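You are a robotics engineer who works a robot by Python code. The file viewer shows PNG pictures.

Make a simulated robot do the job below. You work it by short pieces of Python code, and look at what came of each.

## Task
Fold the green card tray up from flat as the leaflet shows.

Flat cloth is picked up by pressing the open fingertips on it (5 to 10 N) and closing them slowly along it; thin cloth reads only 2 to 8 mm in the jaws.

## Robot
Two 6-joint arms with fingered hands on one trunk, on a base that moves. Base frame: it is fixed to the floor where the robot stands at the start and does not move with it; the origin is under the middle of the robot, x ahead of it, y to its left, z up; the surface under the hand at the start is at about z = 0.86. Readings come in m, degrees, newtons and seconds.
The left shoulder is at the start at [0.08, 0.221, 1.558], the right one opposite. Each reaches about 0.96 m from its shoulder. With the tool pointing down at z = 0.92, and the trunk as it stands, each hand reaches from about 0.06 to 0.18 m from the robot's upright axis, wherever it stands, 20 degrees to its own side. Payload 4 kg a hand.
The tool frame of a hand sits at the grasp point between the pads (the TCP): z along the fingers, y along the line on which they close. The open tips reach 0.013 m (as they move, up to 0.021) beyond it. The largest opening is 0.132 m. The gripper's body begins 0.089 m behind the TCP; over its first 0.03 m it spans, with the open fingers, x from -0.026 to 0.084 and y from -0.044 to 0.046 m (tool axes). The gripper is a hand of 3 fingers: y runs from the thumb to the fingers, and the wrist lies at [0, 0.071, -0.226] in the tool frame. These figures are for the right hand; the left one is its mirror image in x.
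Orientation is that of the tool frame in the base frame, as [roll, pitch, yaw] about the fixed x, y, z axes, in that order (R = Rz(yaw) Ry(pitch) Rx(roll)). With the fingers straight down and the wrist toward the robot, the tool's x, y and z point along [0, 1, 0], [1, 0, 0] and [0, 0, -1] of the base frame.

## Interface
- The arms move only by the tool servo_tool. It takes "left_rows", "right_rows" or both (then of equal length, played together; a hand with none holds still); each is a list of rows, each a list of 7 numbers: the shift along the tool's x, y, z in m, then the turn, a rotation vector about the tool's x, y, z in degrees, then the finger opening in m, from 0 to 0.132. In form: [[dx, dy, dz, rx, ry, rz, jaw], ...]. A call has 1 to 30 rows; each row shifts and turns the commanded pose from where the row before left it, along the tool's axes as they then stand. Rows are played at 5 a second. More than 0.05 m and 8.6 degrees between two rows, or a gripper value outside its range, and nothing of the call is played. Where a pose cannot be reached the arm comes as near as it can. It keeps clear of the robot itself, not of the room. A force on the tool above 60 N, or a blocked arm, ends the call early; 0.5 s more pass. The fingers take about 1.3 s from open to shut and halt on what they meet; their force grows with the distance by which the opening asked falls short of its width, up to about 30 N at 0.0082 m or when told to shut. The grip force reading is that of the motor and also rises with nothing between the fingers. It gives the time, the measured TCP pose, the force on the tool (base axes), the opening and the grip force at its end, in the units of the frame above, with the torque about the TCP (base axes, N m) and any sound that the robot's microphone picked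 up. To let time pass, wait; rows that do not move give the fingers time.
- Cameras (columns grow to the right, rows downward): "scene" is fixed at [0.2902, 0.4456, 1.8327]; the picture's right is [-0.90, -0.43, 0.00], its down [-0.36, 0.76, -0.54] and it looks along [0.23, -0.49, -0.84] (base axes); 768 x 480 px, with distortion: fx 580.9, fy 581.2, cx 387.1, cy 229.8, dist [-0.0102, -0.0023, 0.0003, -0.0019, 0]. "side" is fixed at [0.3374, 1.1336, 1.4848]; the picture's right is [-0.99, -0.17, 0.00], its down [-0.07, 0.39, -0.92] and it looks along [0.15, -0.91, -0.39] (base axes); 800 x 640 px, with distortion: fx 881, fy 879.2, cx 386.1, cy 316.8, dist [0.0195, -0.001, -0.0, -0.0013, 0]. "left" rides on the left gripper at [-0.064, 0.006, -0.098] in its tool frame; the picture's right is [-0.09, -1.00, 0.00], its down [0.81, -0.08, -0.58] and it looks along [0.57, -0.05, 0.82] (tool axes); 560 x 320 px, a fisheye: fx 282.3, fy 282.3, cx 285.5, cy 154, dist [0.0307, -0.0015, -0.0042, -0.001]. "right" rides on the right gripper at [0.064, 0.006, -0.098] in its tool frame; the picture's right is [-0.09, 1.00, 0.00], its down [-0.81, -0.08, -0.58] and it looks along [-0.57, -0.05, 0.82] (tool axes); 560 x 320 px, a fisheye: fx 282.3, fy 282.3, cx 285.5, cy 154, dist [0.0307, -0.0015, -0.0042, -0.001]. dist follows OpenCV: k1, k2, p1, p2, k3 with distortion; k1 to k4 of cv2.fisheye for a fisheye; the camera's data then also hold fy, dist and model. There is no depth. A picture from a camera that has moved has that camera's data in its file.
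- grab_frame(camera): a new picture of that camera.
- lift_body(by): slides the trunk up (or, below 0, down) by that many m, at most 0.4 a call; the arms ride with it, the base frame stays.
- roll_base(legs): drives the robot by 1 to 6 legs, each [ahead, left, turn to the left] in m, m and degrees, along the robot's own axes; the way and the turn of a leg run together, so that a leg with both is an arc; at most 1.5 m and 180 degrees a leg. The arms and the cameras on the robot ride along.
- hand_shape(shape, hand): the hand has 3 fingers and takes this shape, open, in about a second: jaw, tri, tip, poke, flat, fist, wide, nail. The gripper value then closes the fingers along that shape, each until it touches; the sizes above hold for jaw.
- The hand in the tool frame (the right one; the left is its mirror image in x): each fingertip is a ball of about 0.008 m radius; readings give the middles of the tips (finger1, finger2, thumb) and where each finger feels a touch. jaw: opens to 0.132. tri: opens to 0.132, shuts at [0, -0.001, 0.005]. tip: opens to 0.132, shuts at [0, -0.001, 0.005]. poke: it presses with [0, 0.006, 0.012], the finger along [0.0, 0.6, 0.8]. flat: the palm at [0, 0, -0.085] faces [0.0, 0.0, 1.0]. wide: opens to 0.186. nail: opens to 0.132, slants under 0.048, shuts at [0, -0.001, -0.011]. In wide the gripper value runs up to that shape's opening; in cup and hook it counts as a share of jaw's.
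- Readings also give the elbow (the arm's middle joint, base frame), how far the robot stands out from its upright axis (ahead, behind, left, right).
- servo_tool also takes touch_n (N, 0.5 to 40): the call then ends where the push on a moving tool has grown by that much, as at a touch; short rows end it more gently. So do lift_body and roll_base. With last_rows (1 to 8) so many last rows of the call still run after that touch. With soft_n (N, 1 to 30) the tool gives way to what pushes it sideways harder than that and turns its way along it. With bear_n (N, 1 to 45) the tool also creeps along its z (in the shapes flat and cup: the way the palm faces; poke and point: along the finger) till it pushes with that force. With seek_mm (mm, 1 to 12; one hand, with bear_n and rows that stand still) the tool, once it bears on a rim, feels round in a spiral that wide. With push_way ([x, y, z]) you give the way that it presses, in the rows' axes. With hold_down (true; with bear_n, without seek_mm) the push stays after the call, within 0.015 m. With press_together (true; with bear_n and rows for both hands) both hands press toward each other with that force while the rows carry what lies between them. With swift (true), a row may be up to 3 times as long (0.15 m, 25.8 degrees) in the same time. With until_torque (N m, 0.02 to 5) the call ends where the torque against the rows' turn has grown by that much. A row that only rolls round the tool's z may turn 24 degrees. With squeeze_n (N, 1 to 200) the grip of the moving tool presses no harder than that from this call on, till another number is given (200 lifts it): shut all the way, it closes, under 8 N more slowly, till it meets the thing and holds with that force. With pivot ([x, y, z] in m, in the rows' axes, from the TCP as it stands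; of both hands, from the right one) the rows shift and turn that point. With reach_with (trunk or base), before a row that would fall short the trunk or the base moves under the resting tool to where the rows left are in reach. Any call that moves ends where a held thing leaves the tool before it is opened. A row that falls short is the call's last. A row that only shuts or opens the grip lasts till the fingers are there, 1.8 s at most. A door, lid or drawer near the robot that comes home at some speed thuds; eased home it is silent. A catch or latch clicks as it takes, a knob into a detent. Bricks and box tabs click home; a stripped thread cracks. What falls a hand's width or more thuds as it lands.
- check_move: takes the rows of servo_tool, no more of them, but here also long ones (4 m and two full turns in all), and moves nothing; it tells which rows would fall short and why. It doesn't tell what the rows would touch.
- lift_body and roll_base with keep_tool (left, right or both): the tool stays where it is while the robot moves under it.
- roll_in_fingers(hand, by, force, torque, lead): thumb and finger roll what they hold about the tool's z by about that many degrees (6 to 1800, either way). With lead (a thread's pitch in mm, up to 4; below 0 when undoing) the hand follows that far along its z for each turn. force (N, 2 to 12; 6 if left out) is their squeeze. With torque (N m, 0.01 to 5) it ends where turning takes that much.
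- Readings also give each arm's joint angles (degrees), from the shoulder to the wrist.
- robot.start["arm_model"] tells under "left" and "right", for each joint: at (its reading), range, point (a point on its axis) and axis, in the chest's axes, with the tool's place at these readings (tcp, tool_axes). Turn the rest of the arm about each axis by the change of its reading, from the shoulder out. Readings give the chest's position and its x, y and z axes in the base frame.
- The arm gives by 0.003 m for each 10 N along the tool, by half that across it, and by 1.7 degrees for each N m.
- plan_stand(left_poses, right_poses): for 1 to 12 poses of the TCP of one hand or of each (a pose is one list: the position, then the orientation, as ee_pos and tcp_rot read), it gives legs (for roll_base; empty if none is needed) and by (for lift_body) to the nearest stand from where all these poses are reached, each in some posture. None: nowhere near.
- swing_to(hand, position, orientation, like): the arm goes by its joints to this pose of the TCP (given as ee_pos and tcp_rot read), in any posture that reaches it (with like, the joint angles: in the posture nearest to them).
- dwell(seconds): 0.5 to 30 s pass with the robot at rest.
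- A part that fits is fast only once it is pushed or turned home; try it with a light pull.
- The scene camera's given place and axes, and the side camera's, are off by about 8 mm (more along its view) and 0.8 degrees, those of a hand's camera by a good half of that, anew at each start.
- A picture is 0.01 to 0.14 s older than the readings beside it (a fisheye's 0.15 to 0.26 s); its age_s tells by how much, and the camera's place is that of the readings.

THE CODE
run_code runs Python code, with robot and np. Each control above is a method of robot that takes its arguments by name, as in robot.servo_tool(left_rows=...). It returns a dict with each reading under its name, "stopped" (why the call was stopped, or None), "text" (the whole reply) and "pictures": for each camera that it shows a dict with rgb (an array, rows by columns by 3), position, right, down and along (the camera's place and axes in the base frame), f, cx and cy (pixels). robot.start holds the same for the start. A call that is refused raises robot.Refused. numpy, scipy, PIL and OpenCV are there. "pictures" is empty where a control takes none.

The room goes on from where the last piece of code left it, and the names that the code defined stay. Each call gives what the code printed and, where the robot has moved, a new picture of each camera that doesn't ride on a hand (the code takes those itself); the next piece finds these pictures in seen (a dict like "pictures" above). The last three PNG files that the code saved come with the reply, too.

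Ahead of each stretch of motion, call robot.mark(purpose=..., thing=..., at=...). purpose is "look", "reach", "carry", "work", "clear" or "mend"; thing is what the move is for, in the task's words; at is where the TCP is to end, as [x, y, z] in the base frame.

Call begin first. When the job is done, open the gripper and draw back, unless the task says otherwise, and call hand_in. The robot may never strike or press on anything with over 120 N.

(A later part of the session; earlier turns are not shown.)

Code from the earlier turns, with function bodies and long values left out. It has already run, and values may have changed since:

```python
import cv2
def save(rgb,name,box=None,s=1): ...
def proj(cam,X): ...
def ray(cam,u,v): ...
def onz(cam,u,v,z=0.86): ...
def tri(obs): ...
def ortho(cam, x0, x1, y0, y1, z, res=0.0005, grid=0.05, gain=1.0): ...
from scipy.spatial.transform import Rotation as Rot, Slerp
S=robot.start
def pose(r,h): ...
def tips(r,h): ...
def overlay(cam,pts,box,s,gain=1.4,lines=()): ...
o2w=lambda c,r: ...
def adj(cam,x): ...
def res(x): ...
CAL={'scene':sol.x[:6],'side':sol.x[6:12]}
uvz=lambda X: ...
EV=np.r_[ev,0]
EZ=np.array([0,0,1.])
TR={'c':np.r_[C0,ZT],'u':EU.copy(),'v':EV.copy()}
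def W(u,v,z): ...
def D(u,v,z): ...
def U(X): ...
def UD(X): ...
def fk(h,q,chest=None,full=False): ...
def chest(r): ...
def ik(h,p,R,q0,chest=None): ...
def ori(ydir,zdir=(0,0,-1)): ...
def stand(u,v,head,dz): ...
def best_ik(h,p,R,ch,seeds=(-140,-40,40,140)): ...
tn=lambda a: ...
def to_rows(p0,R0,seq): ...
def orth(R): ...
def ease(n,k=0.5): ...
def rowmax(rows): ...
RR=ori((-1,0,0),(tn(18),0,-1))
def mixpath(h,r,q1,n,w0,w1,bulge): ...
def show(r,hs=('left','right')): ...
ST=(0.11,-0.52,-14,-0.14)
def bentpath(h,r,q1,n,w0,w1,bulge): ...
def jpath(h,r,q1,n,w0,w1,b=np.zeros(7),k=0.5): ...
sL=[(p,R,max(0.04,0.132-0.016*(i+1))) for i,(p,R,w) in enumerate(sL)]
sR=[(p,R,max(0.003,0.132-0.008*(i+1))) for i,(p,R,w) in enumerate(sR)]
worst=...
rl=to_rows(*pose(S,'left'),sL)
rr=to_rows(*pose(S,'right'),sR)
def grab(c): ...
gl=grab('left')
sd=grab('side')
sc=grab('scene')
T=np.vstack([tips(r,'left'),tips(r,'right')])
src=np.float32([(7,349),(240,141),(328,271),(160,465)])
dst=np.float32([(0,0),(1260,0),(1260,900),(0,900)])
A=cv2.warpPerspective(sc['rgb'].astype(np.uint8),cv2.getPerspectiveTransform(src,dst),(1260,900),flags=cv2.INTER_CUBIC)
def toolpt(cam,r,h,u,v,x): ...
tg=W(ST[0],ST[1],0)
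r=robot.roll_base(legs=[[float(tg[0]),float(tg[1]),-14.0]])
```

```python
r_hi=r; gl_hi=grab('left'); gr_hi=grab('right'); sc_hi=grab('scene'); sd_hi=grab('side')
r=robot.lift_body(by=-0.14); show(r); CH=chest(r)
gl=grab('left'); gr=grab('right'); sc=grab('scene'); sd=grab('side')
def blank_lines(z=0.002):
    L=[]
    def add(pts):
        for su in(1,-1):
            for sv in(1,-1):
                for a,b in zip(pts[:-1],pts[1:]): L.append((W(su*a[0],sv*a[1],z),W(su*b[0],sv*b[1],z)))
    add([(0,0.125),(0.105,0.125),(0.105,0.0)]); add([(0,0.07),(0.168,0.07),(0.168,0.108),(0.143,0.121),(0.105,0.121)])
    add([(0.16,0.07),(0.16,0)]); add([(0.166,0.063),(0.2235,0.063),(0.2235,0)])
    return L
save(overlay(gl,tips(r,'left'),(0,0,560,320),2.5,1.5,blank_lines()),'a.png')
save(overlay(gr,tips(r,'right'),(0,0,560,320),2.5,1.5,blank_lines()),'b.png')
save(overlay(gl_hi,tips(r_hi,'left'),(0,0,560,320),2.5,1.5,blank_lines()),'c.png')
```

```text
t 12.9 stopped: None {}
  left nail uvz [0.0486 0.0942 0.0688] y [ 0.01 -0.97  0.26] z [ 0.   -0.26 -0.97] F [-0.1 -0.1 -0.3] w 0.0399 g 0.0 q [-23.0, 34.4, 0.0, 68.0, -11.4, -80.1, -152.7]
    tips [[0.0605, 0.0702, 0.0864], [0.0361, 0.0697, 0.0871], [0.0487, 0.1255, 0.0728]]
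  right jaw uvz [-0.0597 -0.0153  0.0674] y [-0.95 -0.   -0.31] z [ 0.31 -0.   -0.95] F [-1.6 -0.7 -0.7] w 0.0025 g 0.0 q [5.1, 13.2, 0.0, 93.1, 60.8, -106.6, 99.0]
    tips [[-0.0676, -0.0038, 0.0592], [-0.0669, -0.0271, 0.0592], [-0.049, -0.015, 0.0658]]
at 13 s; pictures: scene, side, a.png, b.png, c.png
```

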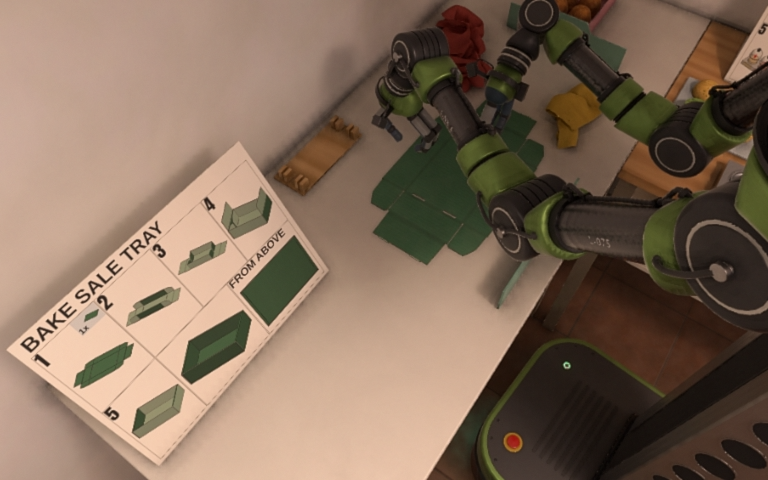

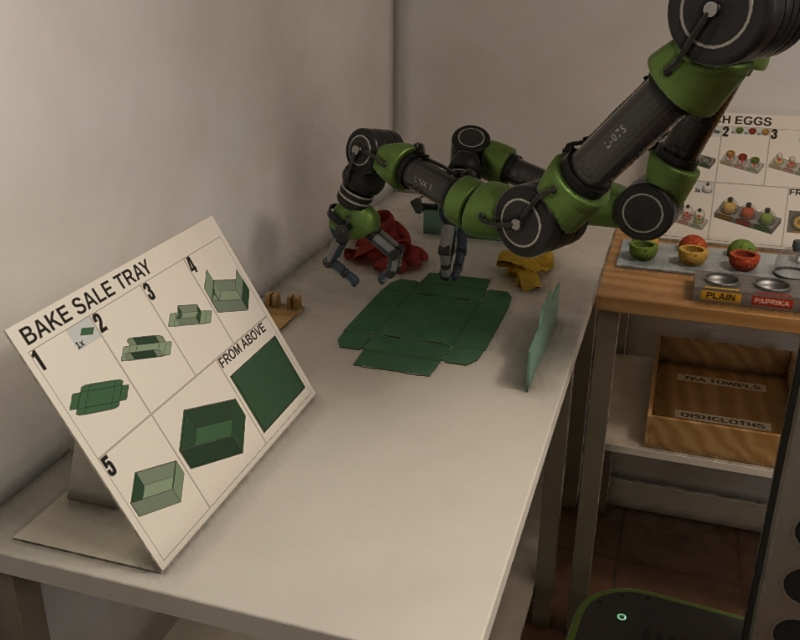

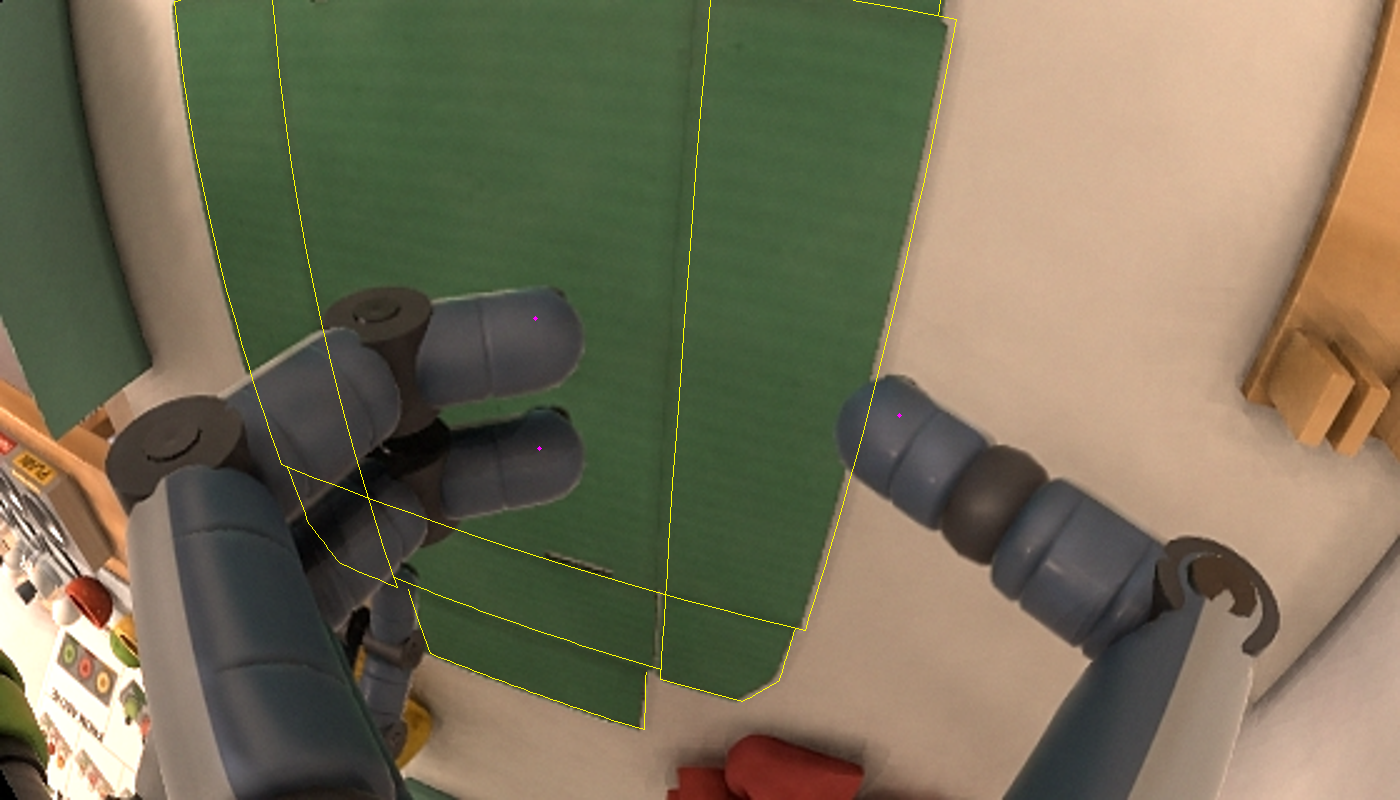

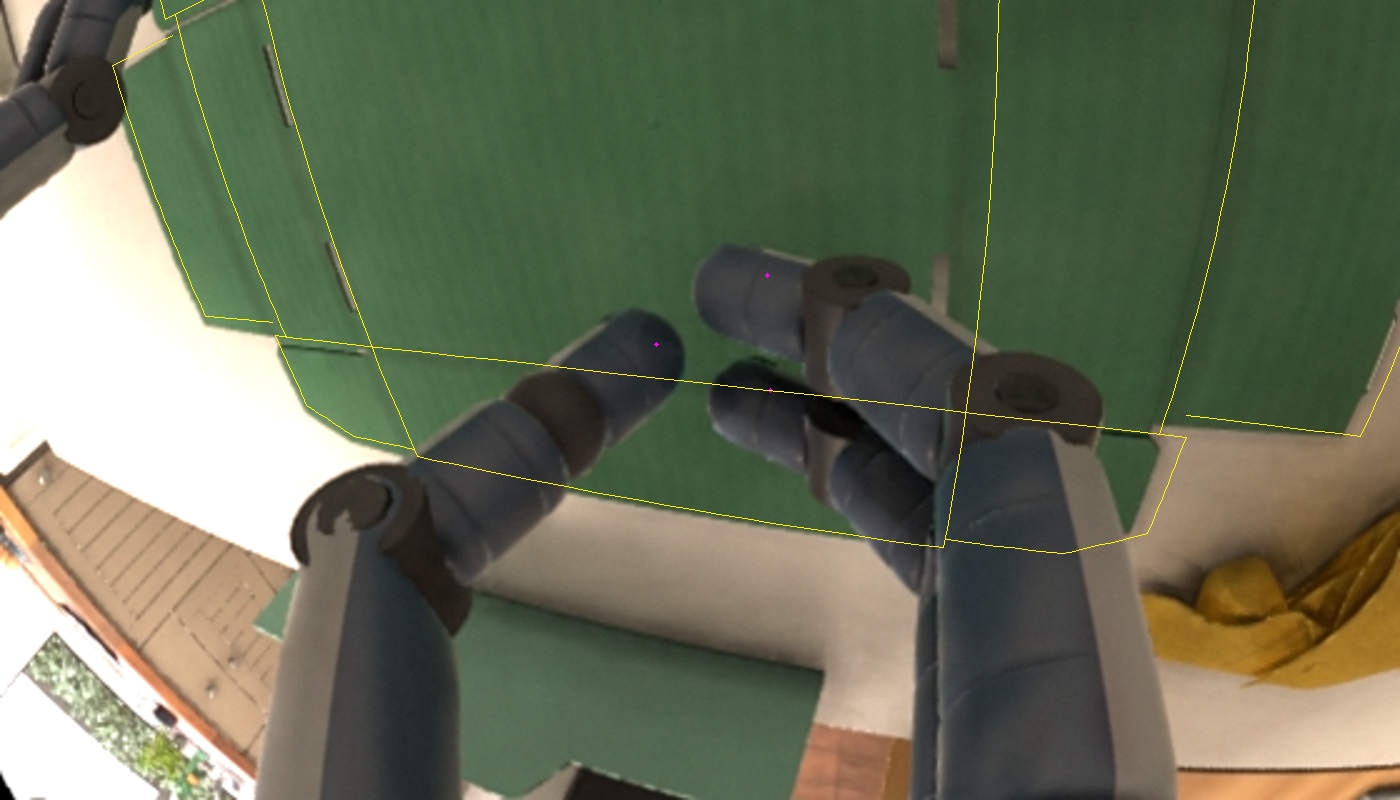

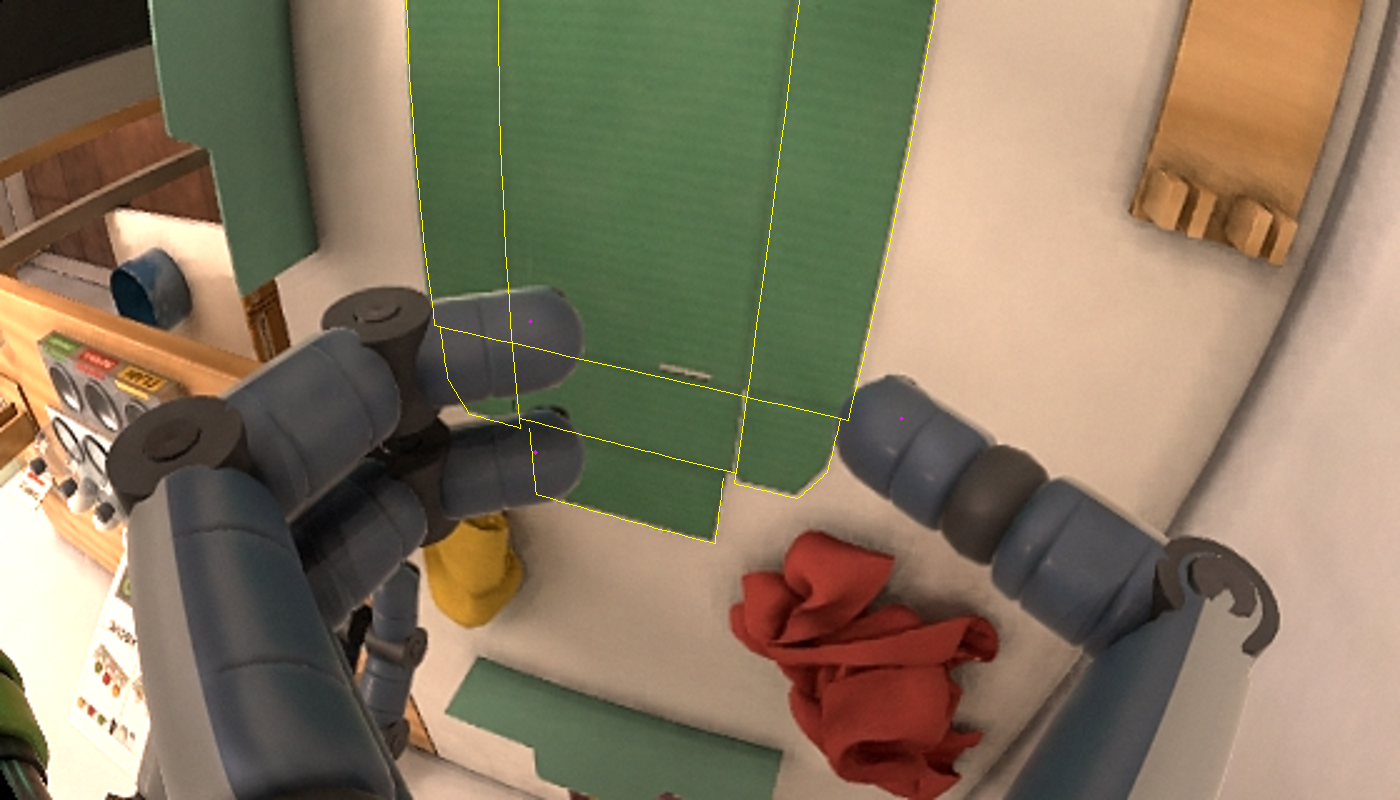

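```python
def seg(a,b,n,k=0.5):
    (p0,R0,w0),(p1,R1,w1)=a,b; rv=Rot.from_matrix(R0.T@R1).as_rotvec()
    return [(p0+(p1-p0)*t,R0@Rot.from_rotvec(rv*t).as_matrix(),w0+(w1-w0)*t) for t in ease(n,k)]
WID={'left':0.04,'right':0.003}
def cur(h): return (*pose(r,h),WID[h])
def go(left=None,right=None,check=True,**kw):
    global r,CH
    a={}
    for h,s in(('left',left),('right',right)):
        if s is not None: a[h+'_rows']=to_rows(*pose(r,h),s)
    if check:
        c=robot.check_move(**a)['text']
        if 'every row is in reach' not in c: print(c); raise RuntimeError('short')
    r=robot.servo_tool(**a,**kw); CH=chest(r)
    for h,s in(('left',left),('right',right)):
        if s is not None: WID[h]=s[-1][2]
    std=('time_s','left_ee','left_tcp','left_contact','left_moment','left_width','left_finger_force','left_shape','left_fingertips','left_joint','left_elbow','right_ee','right_tcp','right_contact','right_moment','right_width','right_finger_force','right_shape','right_fingertips','right_joint','right_elbow','trunk travel','robot x','stands out','chest','left joints','right joints')
    for l in r['text'].split('\n'):
        if not l.startswith(std): print('  >>',l)
    return r
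def mark(p,thing,at): robot.mark(purpose=p,thing=thing,at=[float(x) for x in at])
TH=np.array([0,-0.0287,-0.0122])
RL=ori((0,-1,0),(0,-tn(20),-1))
tL=(W(0.05,0.137,0.018)-RL@TH,RL,0.04)
tR=(W(-0.045,0,0.023),RR,0.003)
mark('reach','green card tray: floor and far long wall',tL[0])
go(left=seg(cur('left'),tL,7),right=seg(cur('right'),tR,7)); show(r)
mark('work','green card tray: hold the floor down',W(-0.045,0,0.017))
p,R=pose(r,'right')
go(right=[(p,R,0.003)]*6,bear_n=12,hold_down=True,push_way=list(map(float,R.T@-EZ))); show(r)
```

```text
t 14.8 stopped: None {}
  left nail uvz [0.0503 0.1074 0.0165] y [-0.   -0.94  0.34] z [-0.   -0.34 -0.94] F [-0.3 -0.8  0.1] w 0.0399 g 0.0 q [-21.4, 40.5, 0.0, 48.7, -9.2, -71.2, -152.0]
    tips [[0.0621, 0.0849, 0.0361], [0.0377, 0.0847, 0.0369], [0.0507, 0.1389, 0.0177]]
  right jaw uvz [-0.0449  0.0005  0.0211] y [-0.95 -0.   -0.31] z [ 0.31 -0.   -0.95] F [ 0.3 -0.9  0.6] w 0.0025 g 0.0 q [2.9, 14.6, 0.0, 83.7, 58.9, -100.8, 93.0]
    tips [[-0.0528, 0.0119, 0.0129], [-0.0521, -0.0114, 0.0129], [-0.0342, 0.0007, 0.0195]]
  >> left_mean force: [0.0, 0.12, -0.16]
  >> right_mean force: [-2.07, -1.96, 8.79]
  >> right_still pressing with: 12
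  >> right_touch: [[0.0112, 0.0051, 0.0123], [-0.0125, 0.0045, 0.0131], -]
t 16.7 stopped: None {'right_touch': [[0.0112, 0.0051, 0.0123], [-0.0125, 0.0045, 0.0131], None]}
  left nail uvz [0.0517 0.1046 0.0175] y [-0.   -0.94  0.34] z [-0.   -0.34 -0.94] F [ 0.2 -0.6 -1.4] w 0.0399 g 0.1 q [-21.3, 40.5, 0.0, 48.5, -9.1, -71.1, -152.0]
    tips [[0.0635, 0.0821, 0.037], [0.0391, 0.0819, 0.0378], [0.052, 0.1361, 0.0188]]
  right jaw uvz [-0.046   0.0005  0.0159] y [-0.95 -0.   -0.31] z [ 0.31  0.   -0.95] F [-2.2 -2.7 14.6] w 0.0027 g 0.1 q [3.1, 14.8, 0.0, 82.2, 58.7, -100.2, 91.7]
    tips [[-0.0519, 0.0127, 0.0099], [-0.0521, -0.0115, 0.0099], [-0.0353, 0.0007, 0.0143]]
at 17 s; pictures: scene, side
```

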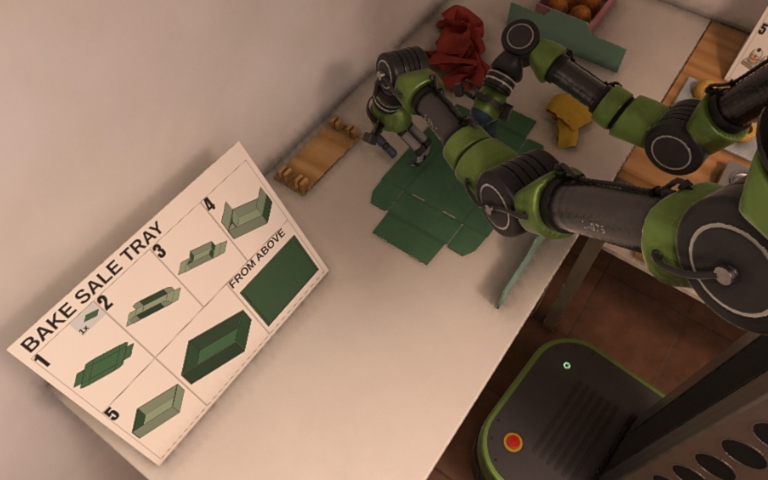

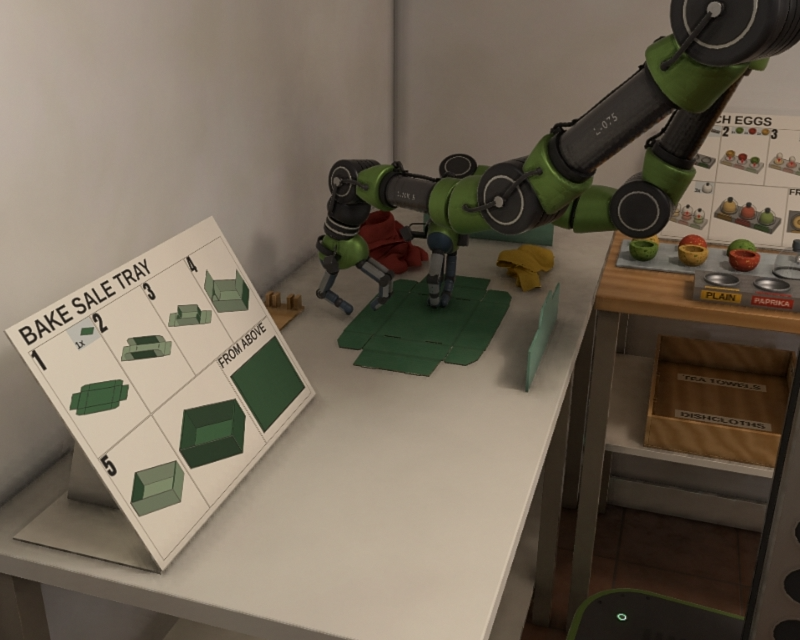

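```python
mark('work','green card tray: nail under the far long wall',W(0.05,0.124,0.009)-RL@TH)
p,R=pose(r,'left')
go(left=[(p-EZ*z,R,0.04) for z in(0.003,0.005,0.005,0.005,0.005,0.005)],bear_n=3,push_way=list(map(float,R.T@-EZ))); show(r)
def look(h,box=(0,0,560,320),s=2.5,name='a.png',gain=1.5,lines=()):
    g=grab(h); save(overlay(g,[],box,s,gain,lines),name); return g
gl=look('left',(240,70,480,250),5)
sd=look('side',(300,240,460,360),7,'b.png',1.7)
```

```text
>> left_mean force: [0.85, -0.03, 2.04]
  >> left_touch: [-, -, [-0.0009, -0.0281, -0.0019]]
  >> right_mean force: [-1.67, 2.39, 13.45]
  >> right_still pressing with: 12
  >> right_touch: [[0.011, 0.009, 0.0157], [-0.0122, 0.0088, 0.0145], -]
t 18.5 stopped: None {'left_touch': [None, None, [-0.0009, -0.0281, -0.0019]], 'right_touch': [[0.011, 0.009, 0.0157], [-0.0122, 0.0088, 0.0145], None]}
  left nail uvz [0.0503 0.1067 0.0074] y [-0.   -0.94  0.34] z [-0.   -0.34 -0.94] F [-0.4  0.7  4.3] w 0.0399 g 0.1 q [-21.4, 40.9, 0.0, 46.2, -9.4, -68.9, -151.6]
    tips [[0.0621, 0.0841, 0.0268], [0.0377, 0.0839, 0.0277], [0.0504, 0.1372, 0.0102]]
  right jaw uvz [-0.0436 -0.0005  0.0182] y [-0.95 -0.   -0.31] z [ 0.31  0.   -0.95] F [ 4.6 -1.2 12.3] w 0.0023 g 0.0 q [2.9, 14.7, 0.0, 82.7, 58.9, -100.2, 92.2]
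    tips [[-0.0515, 0.0113, 0.0097], [-0.0518, -0.0121, 0.01], [-0.0329, -0.0002, 0.0166]]
at 19 s; pictures: scene, side, a.png, b.png
```

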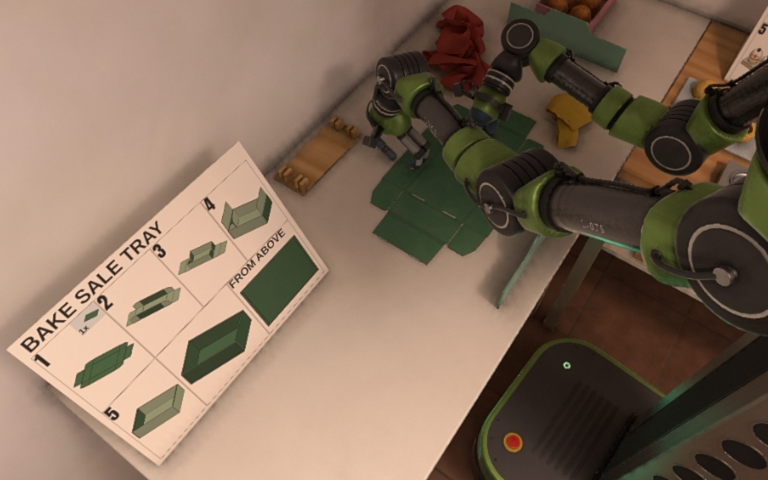

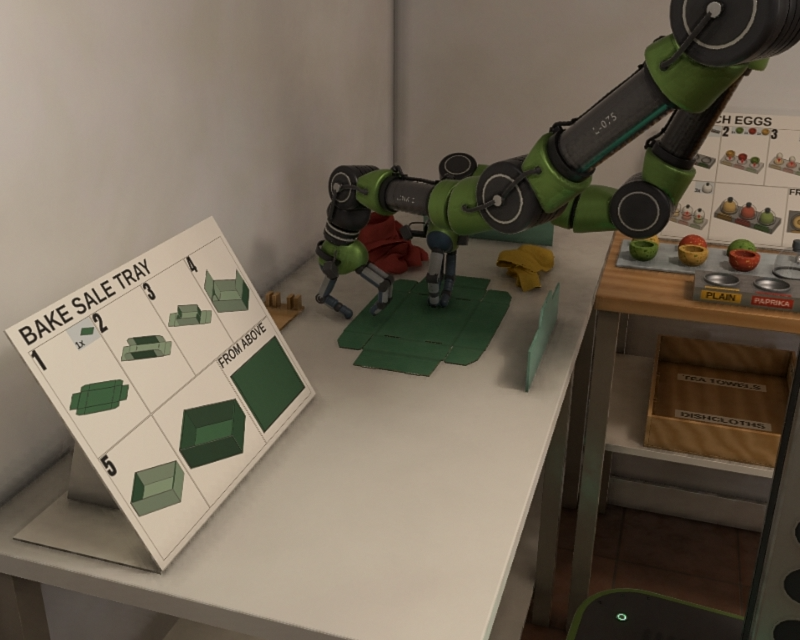

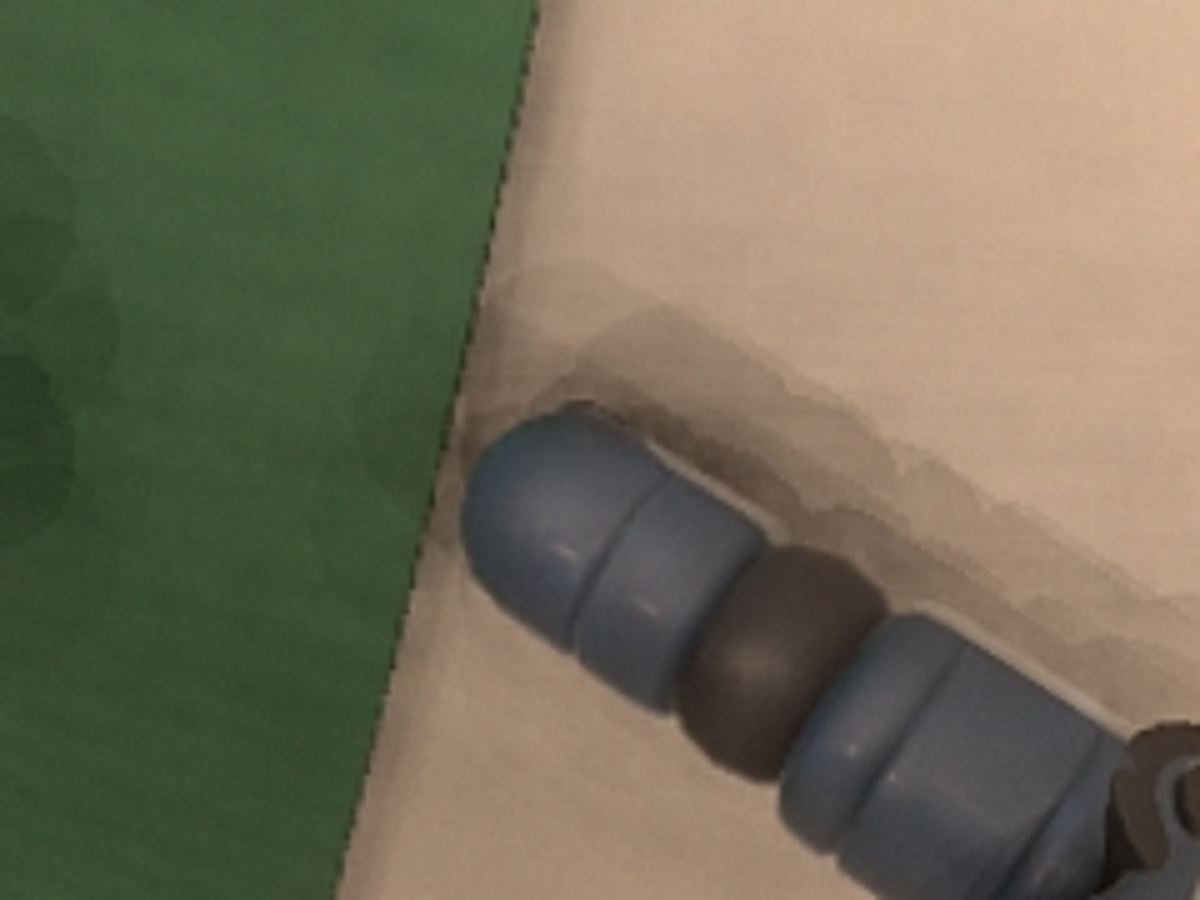

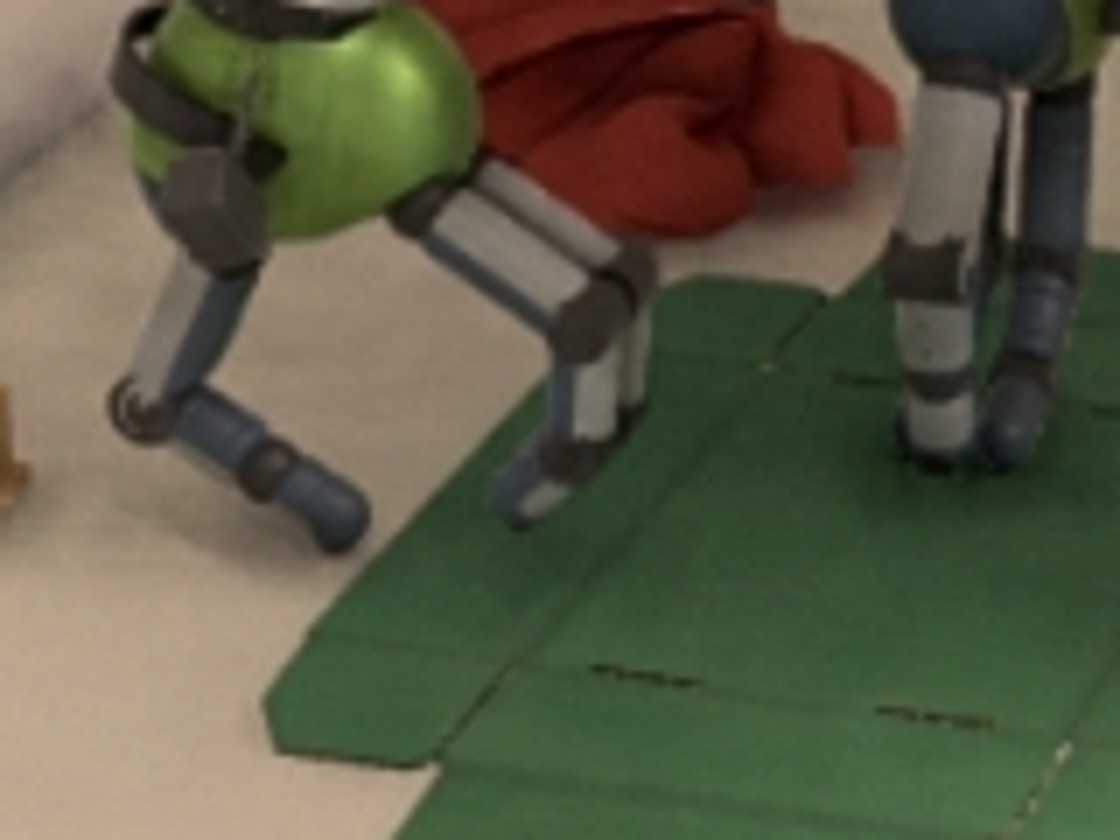

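```python
p,R=pose(r,'left')
go(left=[(p-EV*d,R,0.04) for d in(0.002,0.004,0.006,0.008,0.010,0.012,0.0135,0.0145,0.0145,0.0145)],bear_n=3,push_way=list(map(float,R.T@-EZ))); show(r)
gl=look('left',(240,70,480,250),5)
sd=look('side',(300,240,460,360),7,'b.png',1.7)
```

```text
>> left_mean force: [5.52, 0.01, 2.21]
  >> left_touch: [-, -, [0.0023, -0.0308, -0.0022]]
  >> right_mean force: [-2.46, 1.06, 12.94]
  >> right_still pressing with: 12
  >> right_touch: [[0.0114, 0.0092, 0.0139], [-0.0113, 0.0093, 0.0142], -]
t 21.2 stopped: None {'left_touch': [None, None, [0.0023, -0.0308, -0.0022]], 'right_touch': [[0.0114, 0.0092, 0.0139], [-0.0113, 0.0093, 0.0142], None]}
  left nail uvz [0.0521 0.0937 0.0086] y [-0.   -0.94  0.34] z [-0.   -0.34 -0.94] F [1.1 6.3 1.5] w 0.0411 g 0.1 q [-21.9, 37.8, 0.0, 52.3, -9.5, -71.8, -151.4]
    tips [[0.0639, 0.0711, 0.028], [0.0395, 0.0708, 0.0288], [0.0528, 0.1263, 0.0088]]
  right jaw uvz [-0.0454 -0.0012  0.0184] y [-0.95 -0.   -0.31] z [ 0.31 -0.   -0.95] F [-0.3 -3.  12.8] w 0.0029 g 0.0 q [2.9, 14.7, 0.0, 82.8, 58.8, -100.4, 92.3]
    tips [[-0.0528, 0.0106, 0.0107], [-0.0535, -0.0128, 0.0103], [-0.0346, -0.001, 0.0168]]
at 21 s; pictures: scene, side, a.png, b.png
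```

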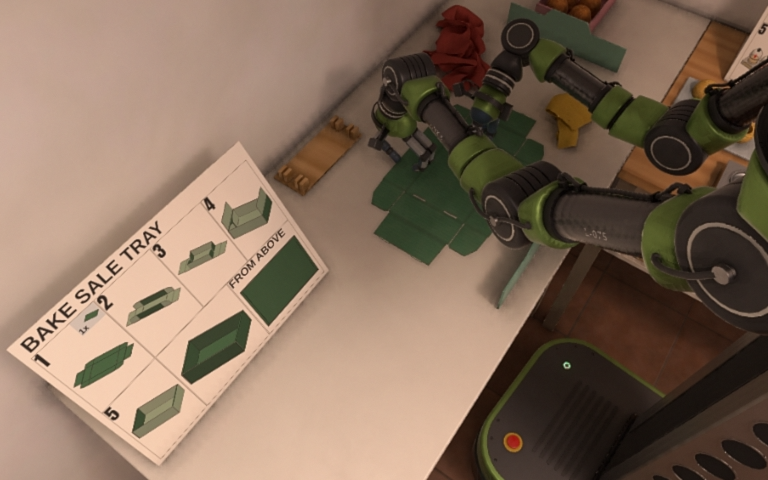

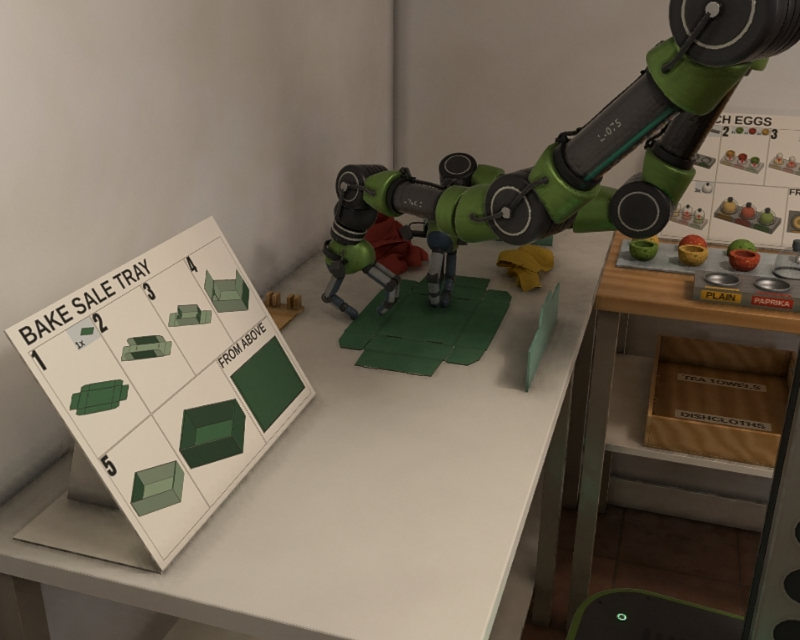

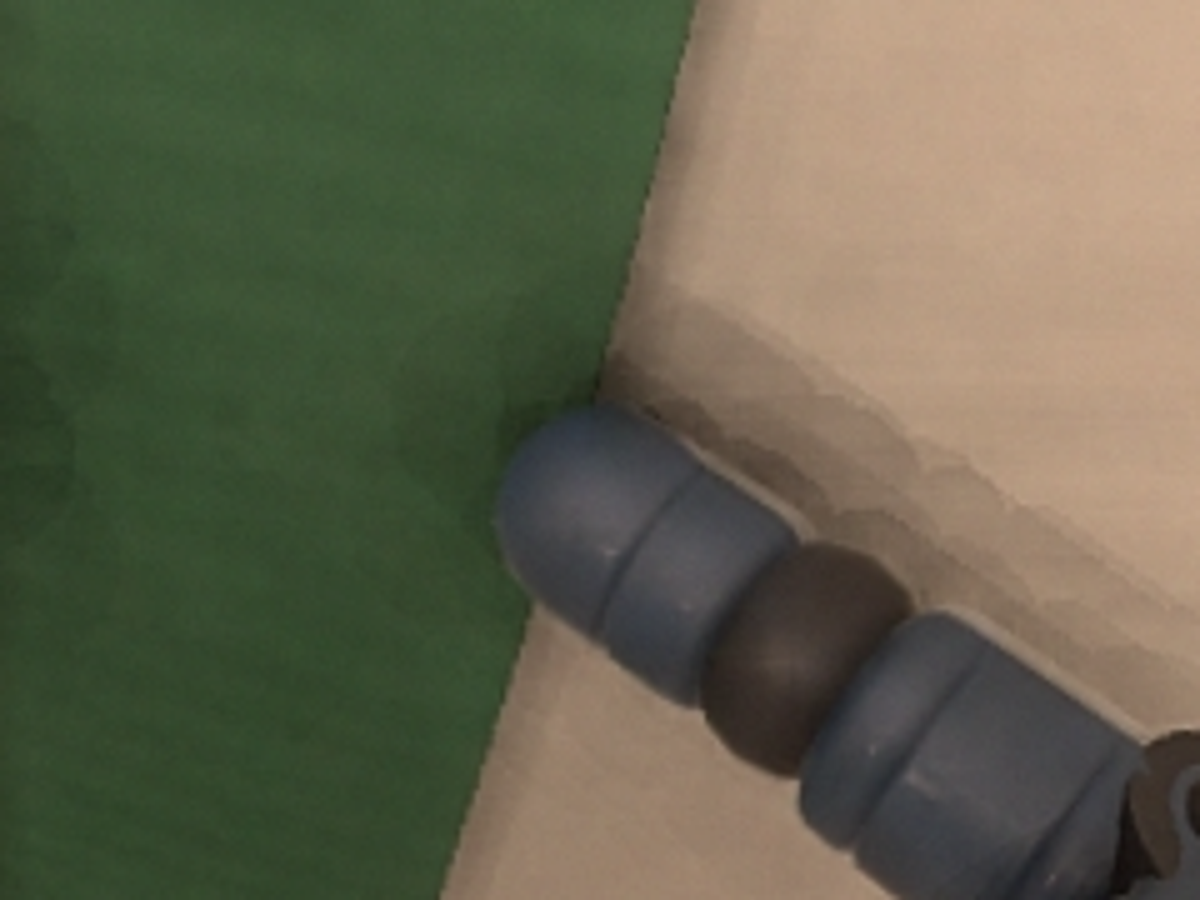

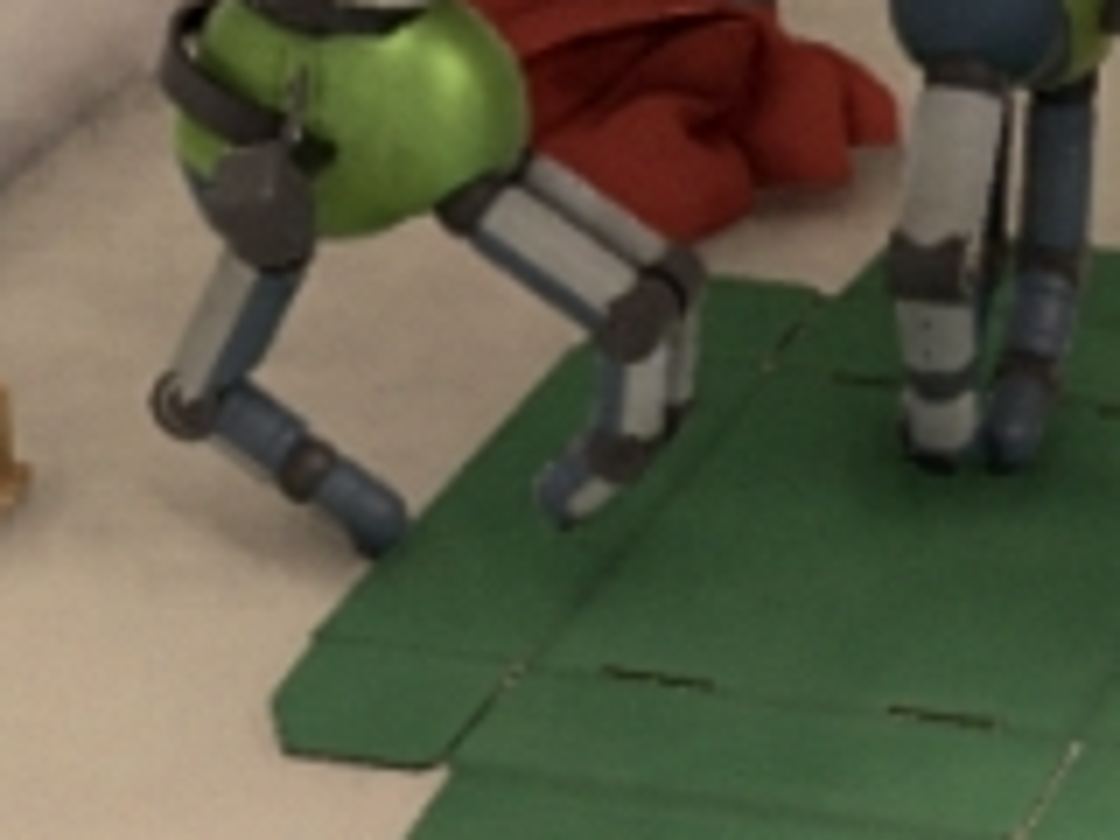

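```python
p,R=pose(r,'left'); p_arc0=p.copy()
Rw=0.055
arc=lambda a,dr=0:D(0,(Rw-dr)*np.cos(np.radians(a))-Rw,(Rw-dr)*np.sin(np.radians(a)))
mark('work','green card tray: fold the far long wall up',p+arc(22))
go(left=[(p+arc(a),R,0.04) for a in(2,5,9,13,18,22)]); show(r)
gl=look('left',(240,70,480,250),5)
sd=look('side',(300,240,460,360),7,'b.png',1.7)
```

```text
>> right_still pressing with: 12
  >> right_touch: [[0.0121, 0.0076, 0.0149], [-0.0107, 0.0083, 0.014], -]
t 23.6 stopped: None {'right_touch': [[0.0121, 0.0076, 0.0149], [-0.0107, 0.0083, 0.014], None]}
  left nail uvz [0.0507 0.0879 0.028 ] y [-0.   -0.94  0.34] z [-0.   -0.34 -0.94] F [1.5 0.6 0.5] w 0.0398 g 0.1 q [-22.1, 36.5, 0.0, 57.6, -9.4, -75.9, -151.9]
    tips [[0.0625, 0.0653, 0.0474], [0.0381, 0.0651, 0.0482], [0.0512, 0.1192, 0.0293]]
  right jaw uvz [-0.0459 -0.0016  0.0182] y [-0.95 -0.   -0.31] z [ 0.31  0.   -0.95] F [-1.5 -3.1 12.5] w 0.0028 g 0.0 q [3.0, 14.6, 0.0, 82.8, 58.8, -100.4, 92.3]
    tips [[-0.0534, 0.0102, 0.0105], [-0.0541, -0.0132, 0.0101], [-0.0352, -0.0014, 0.0166]]
at 24 s; pictures: scene, side, a.png, b.png
```

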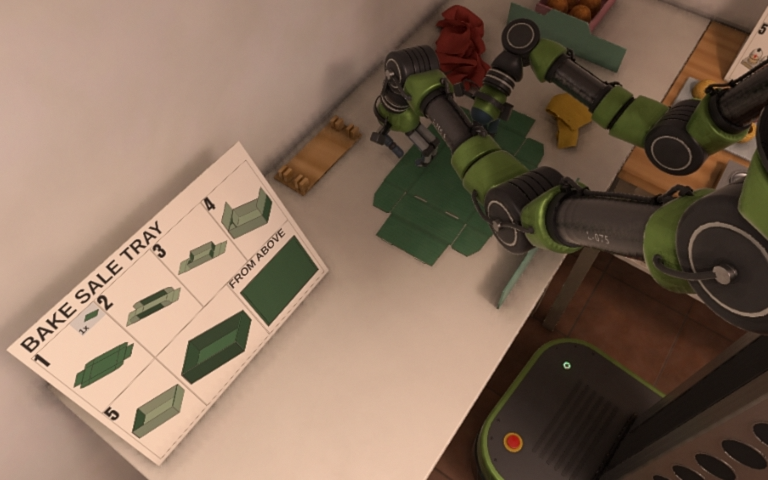

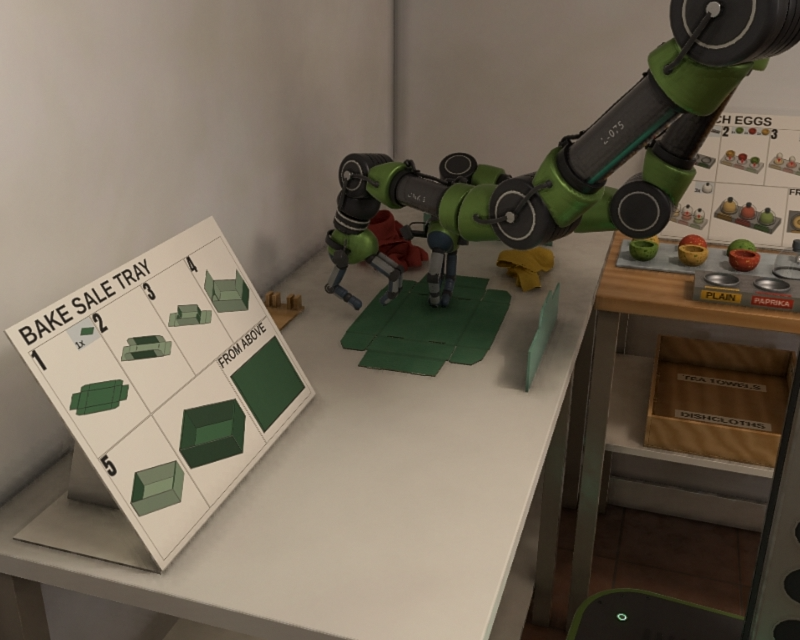

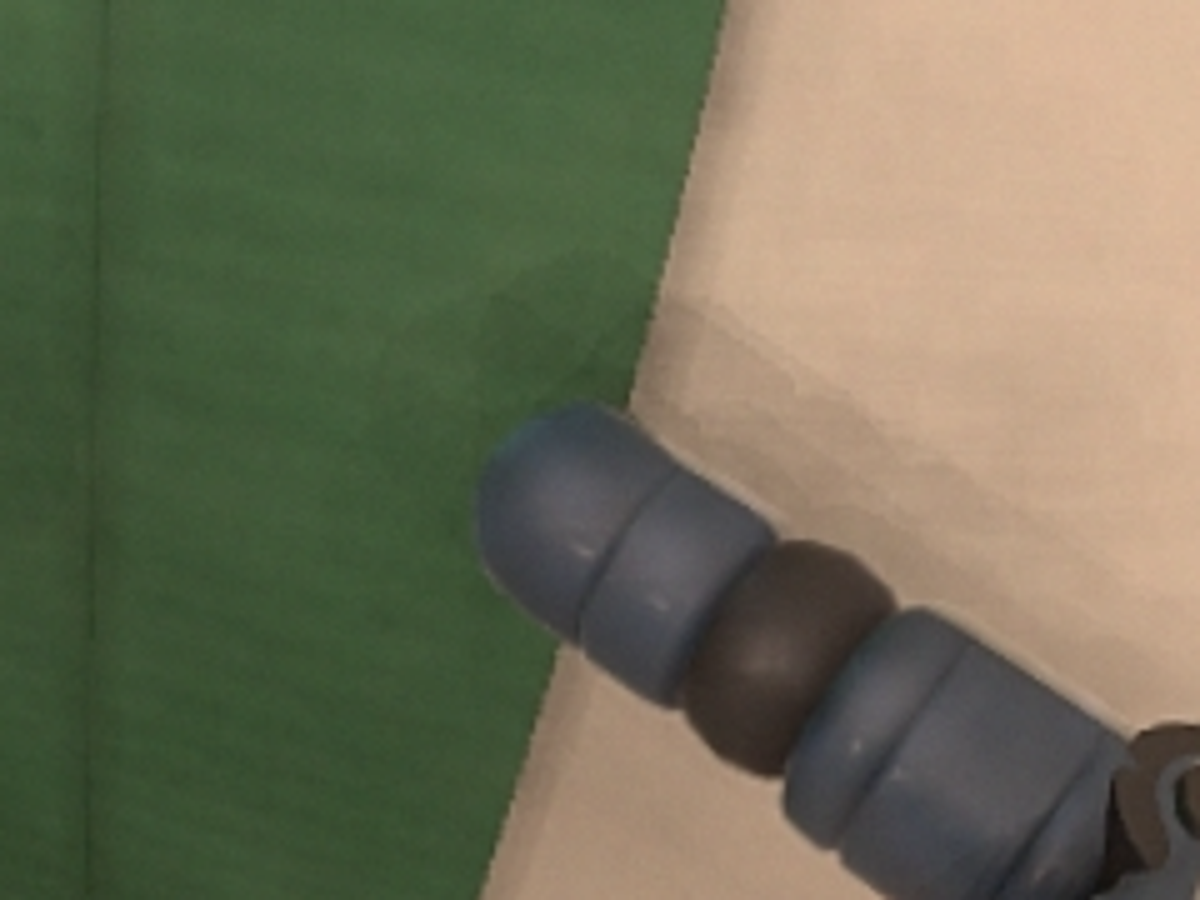

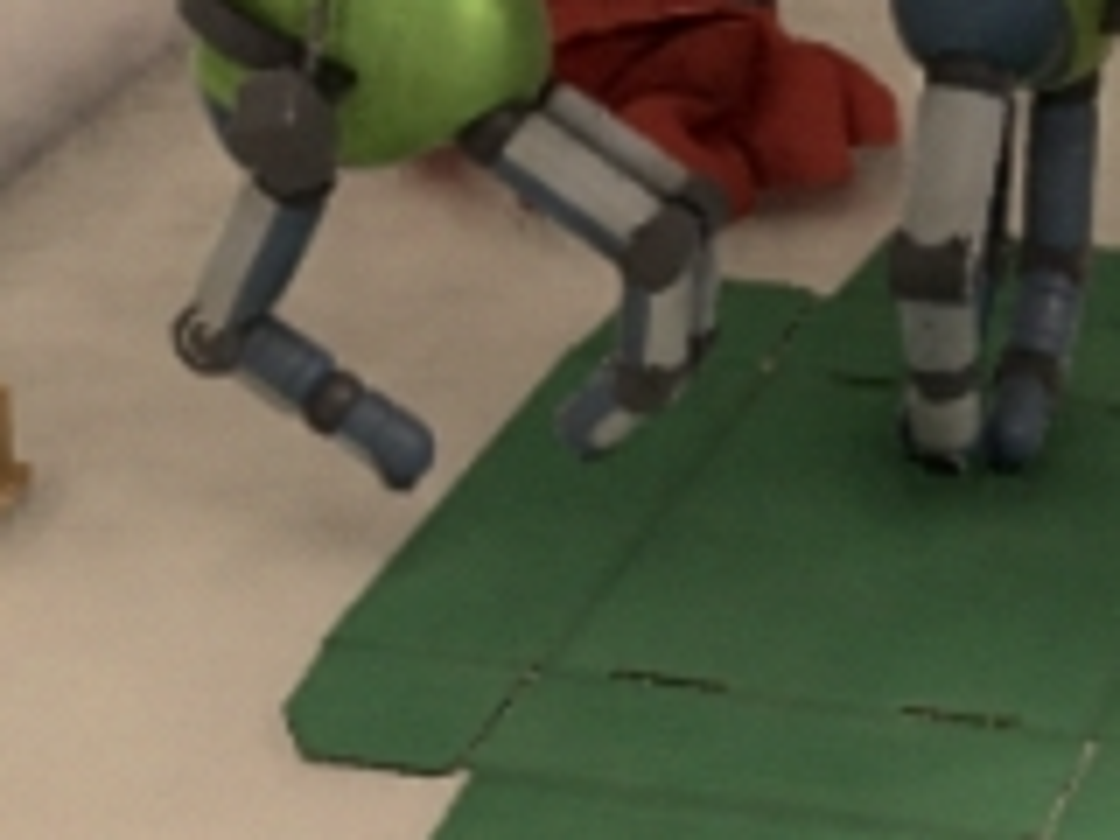

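```python
sc=grab('scene')
def orthoT(cam,u0,u1,v0,v1,z,res=0.0004,gain=1.6,lines=True):
    us=np.arange(u1,u0,-res); vs=np.arange(v1,v0,-res); UU,VV=np.meshgrid(us,vs)
    X=TR['c']+UU.reshape(-1,1)*TR['u']+VV.reshape(-1,1)*TR['v']+z*EZ
    uv=proj(cam,X).astype(np.float32)
    im=cv2.remap(np.asarray(cam['rgb']).astype(np.uint8),uv[:,0].reshape(UU.shape),uv[:,1].reshape(UU.shape),cv2.INTER_CUBIC)
    im=np.clip(im.astype(float)*gain,0,255).astype(np.uint8).copy()
    f=lambda X:(int(round((u1-U(X)[0])/res)),int(round((v1-U(X)[1])/res)))
    if lines:
        for a,b in blank_lines(): cv2.line(im,f(a),f(b),(255,255,0),1)
    return im
save(orthoT(sc,-0.26,0.26,-0.16,0.16,0.002),'a.png'); save(orthoT(sd,-0.26,0.26,-0.16,0.16,0.002),'b.png')
save(overlay(gl,[],(0,0,560,320),2.5,1.6,blank_lines()),'c.png')
```

```text
at 24 s; pictures: a.png, b.png, c.png
```

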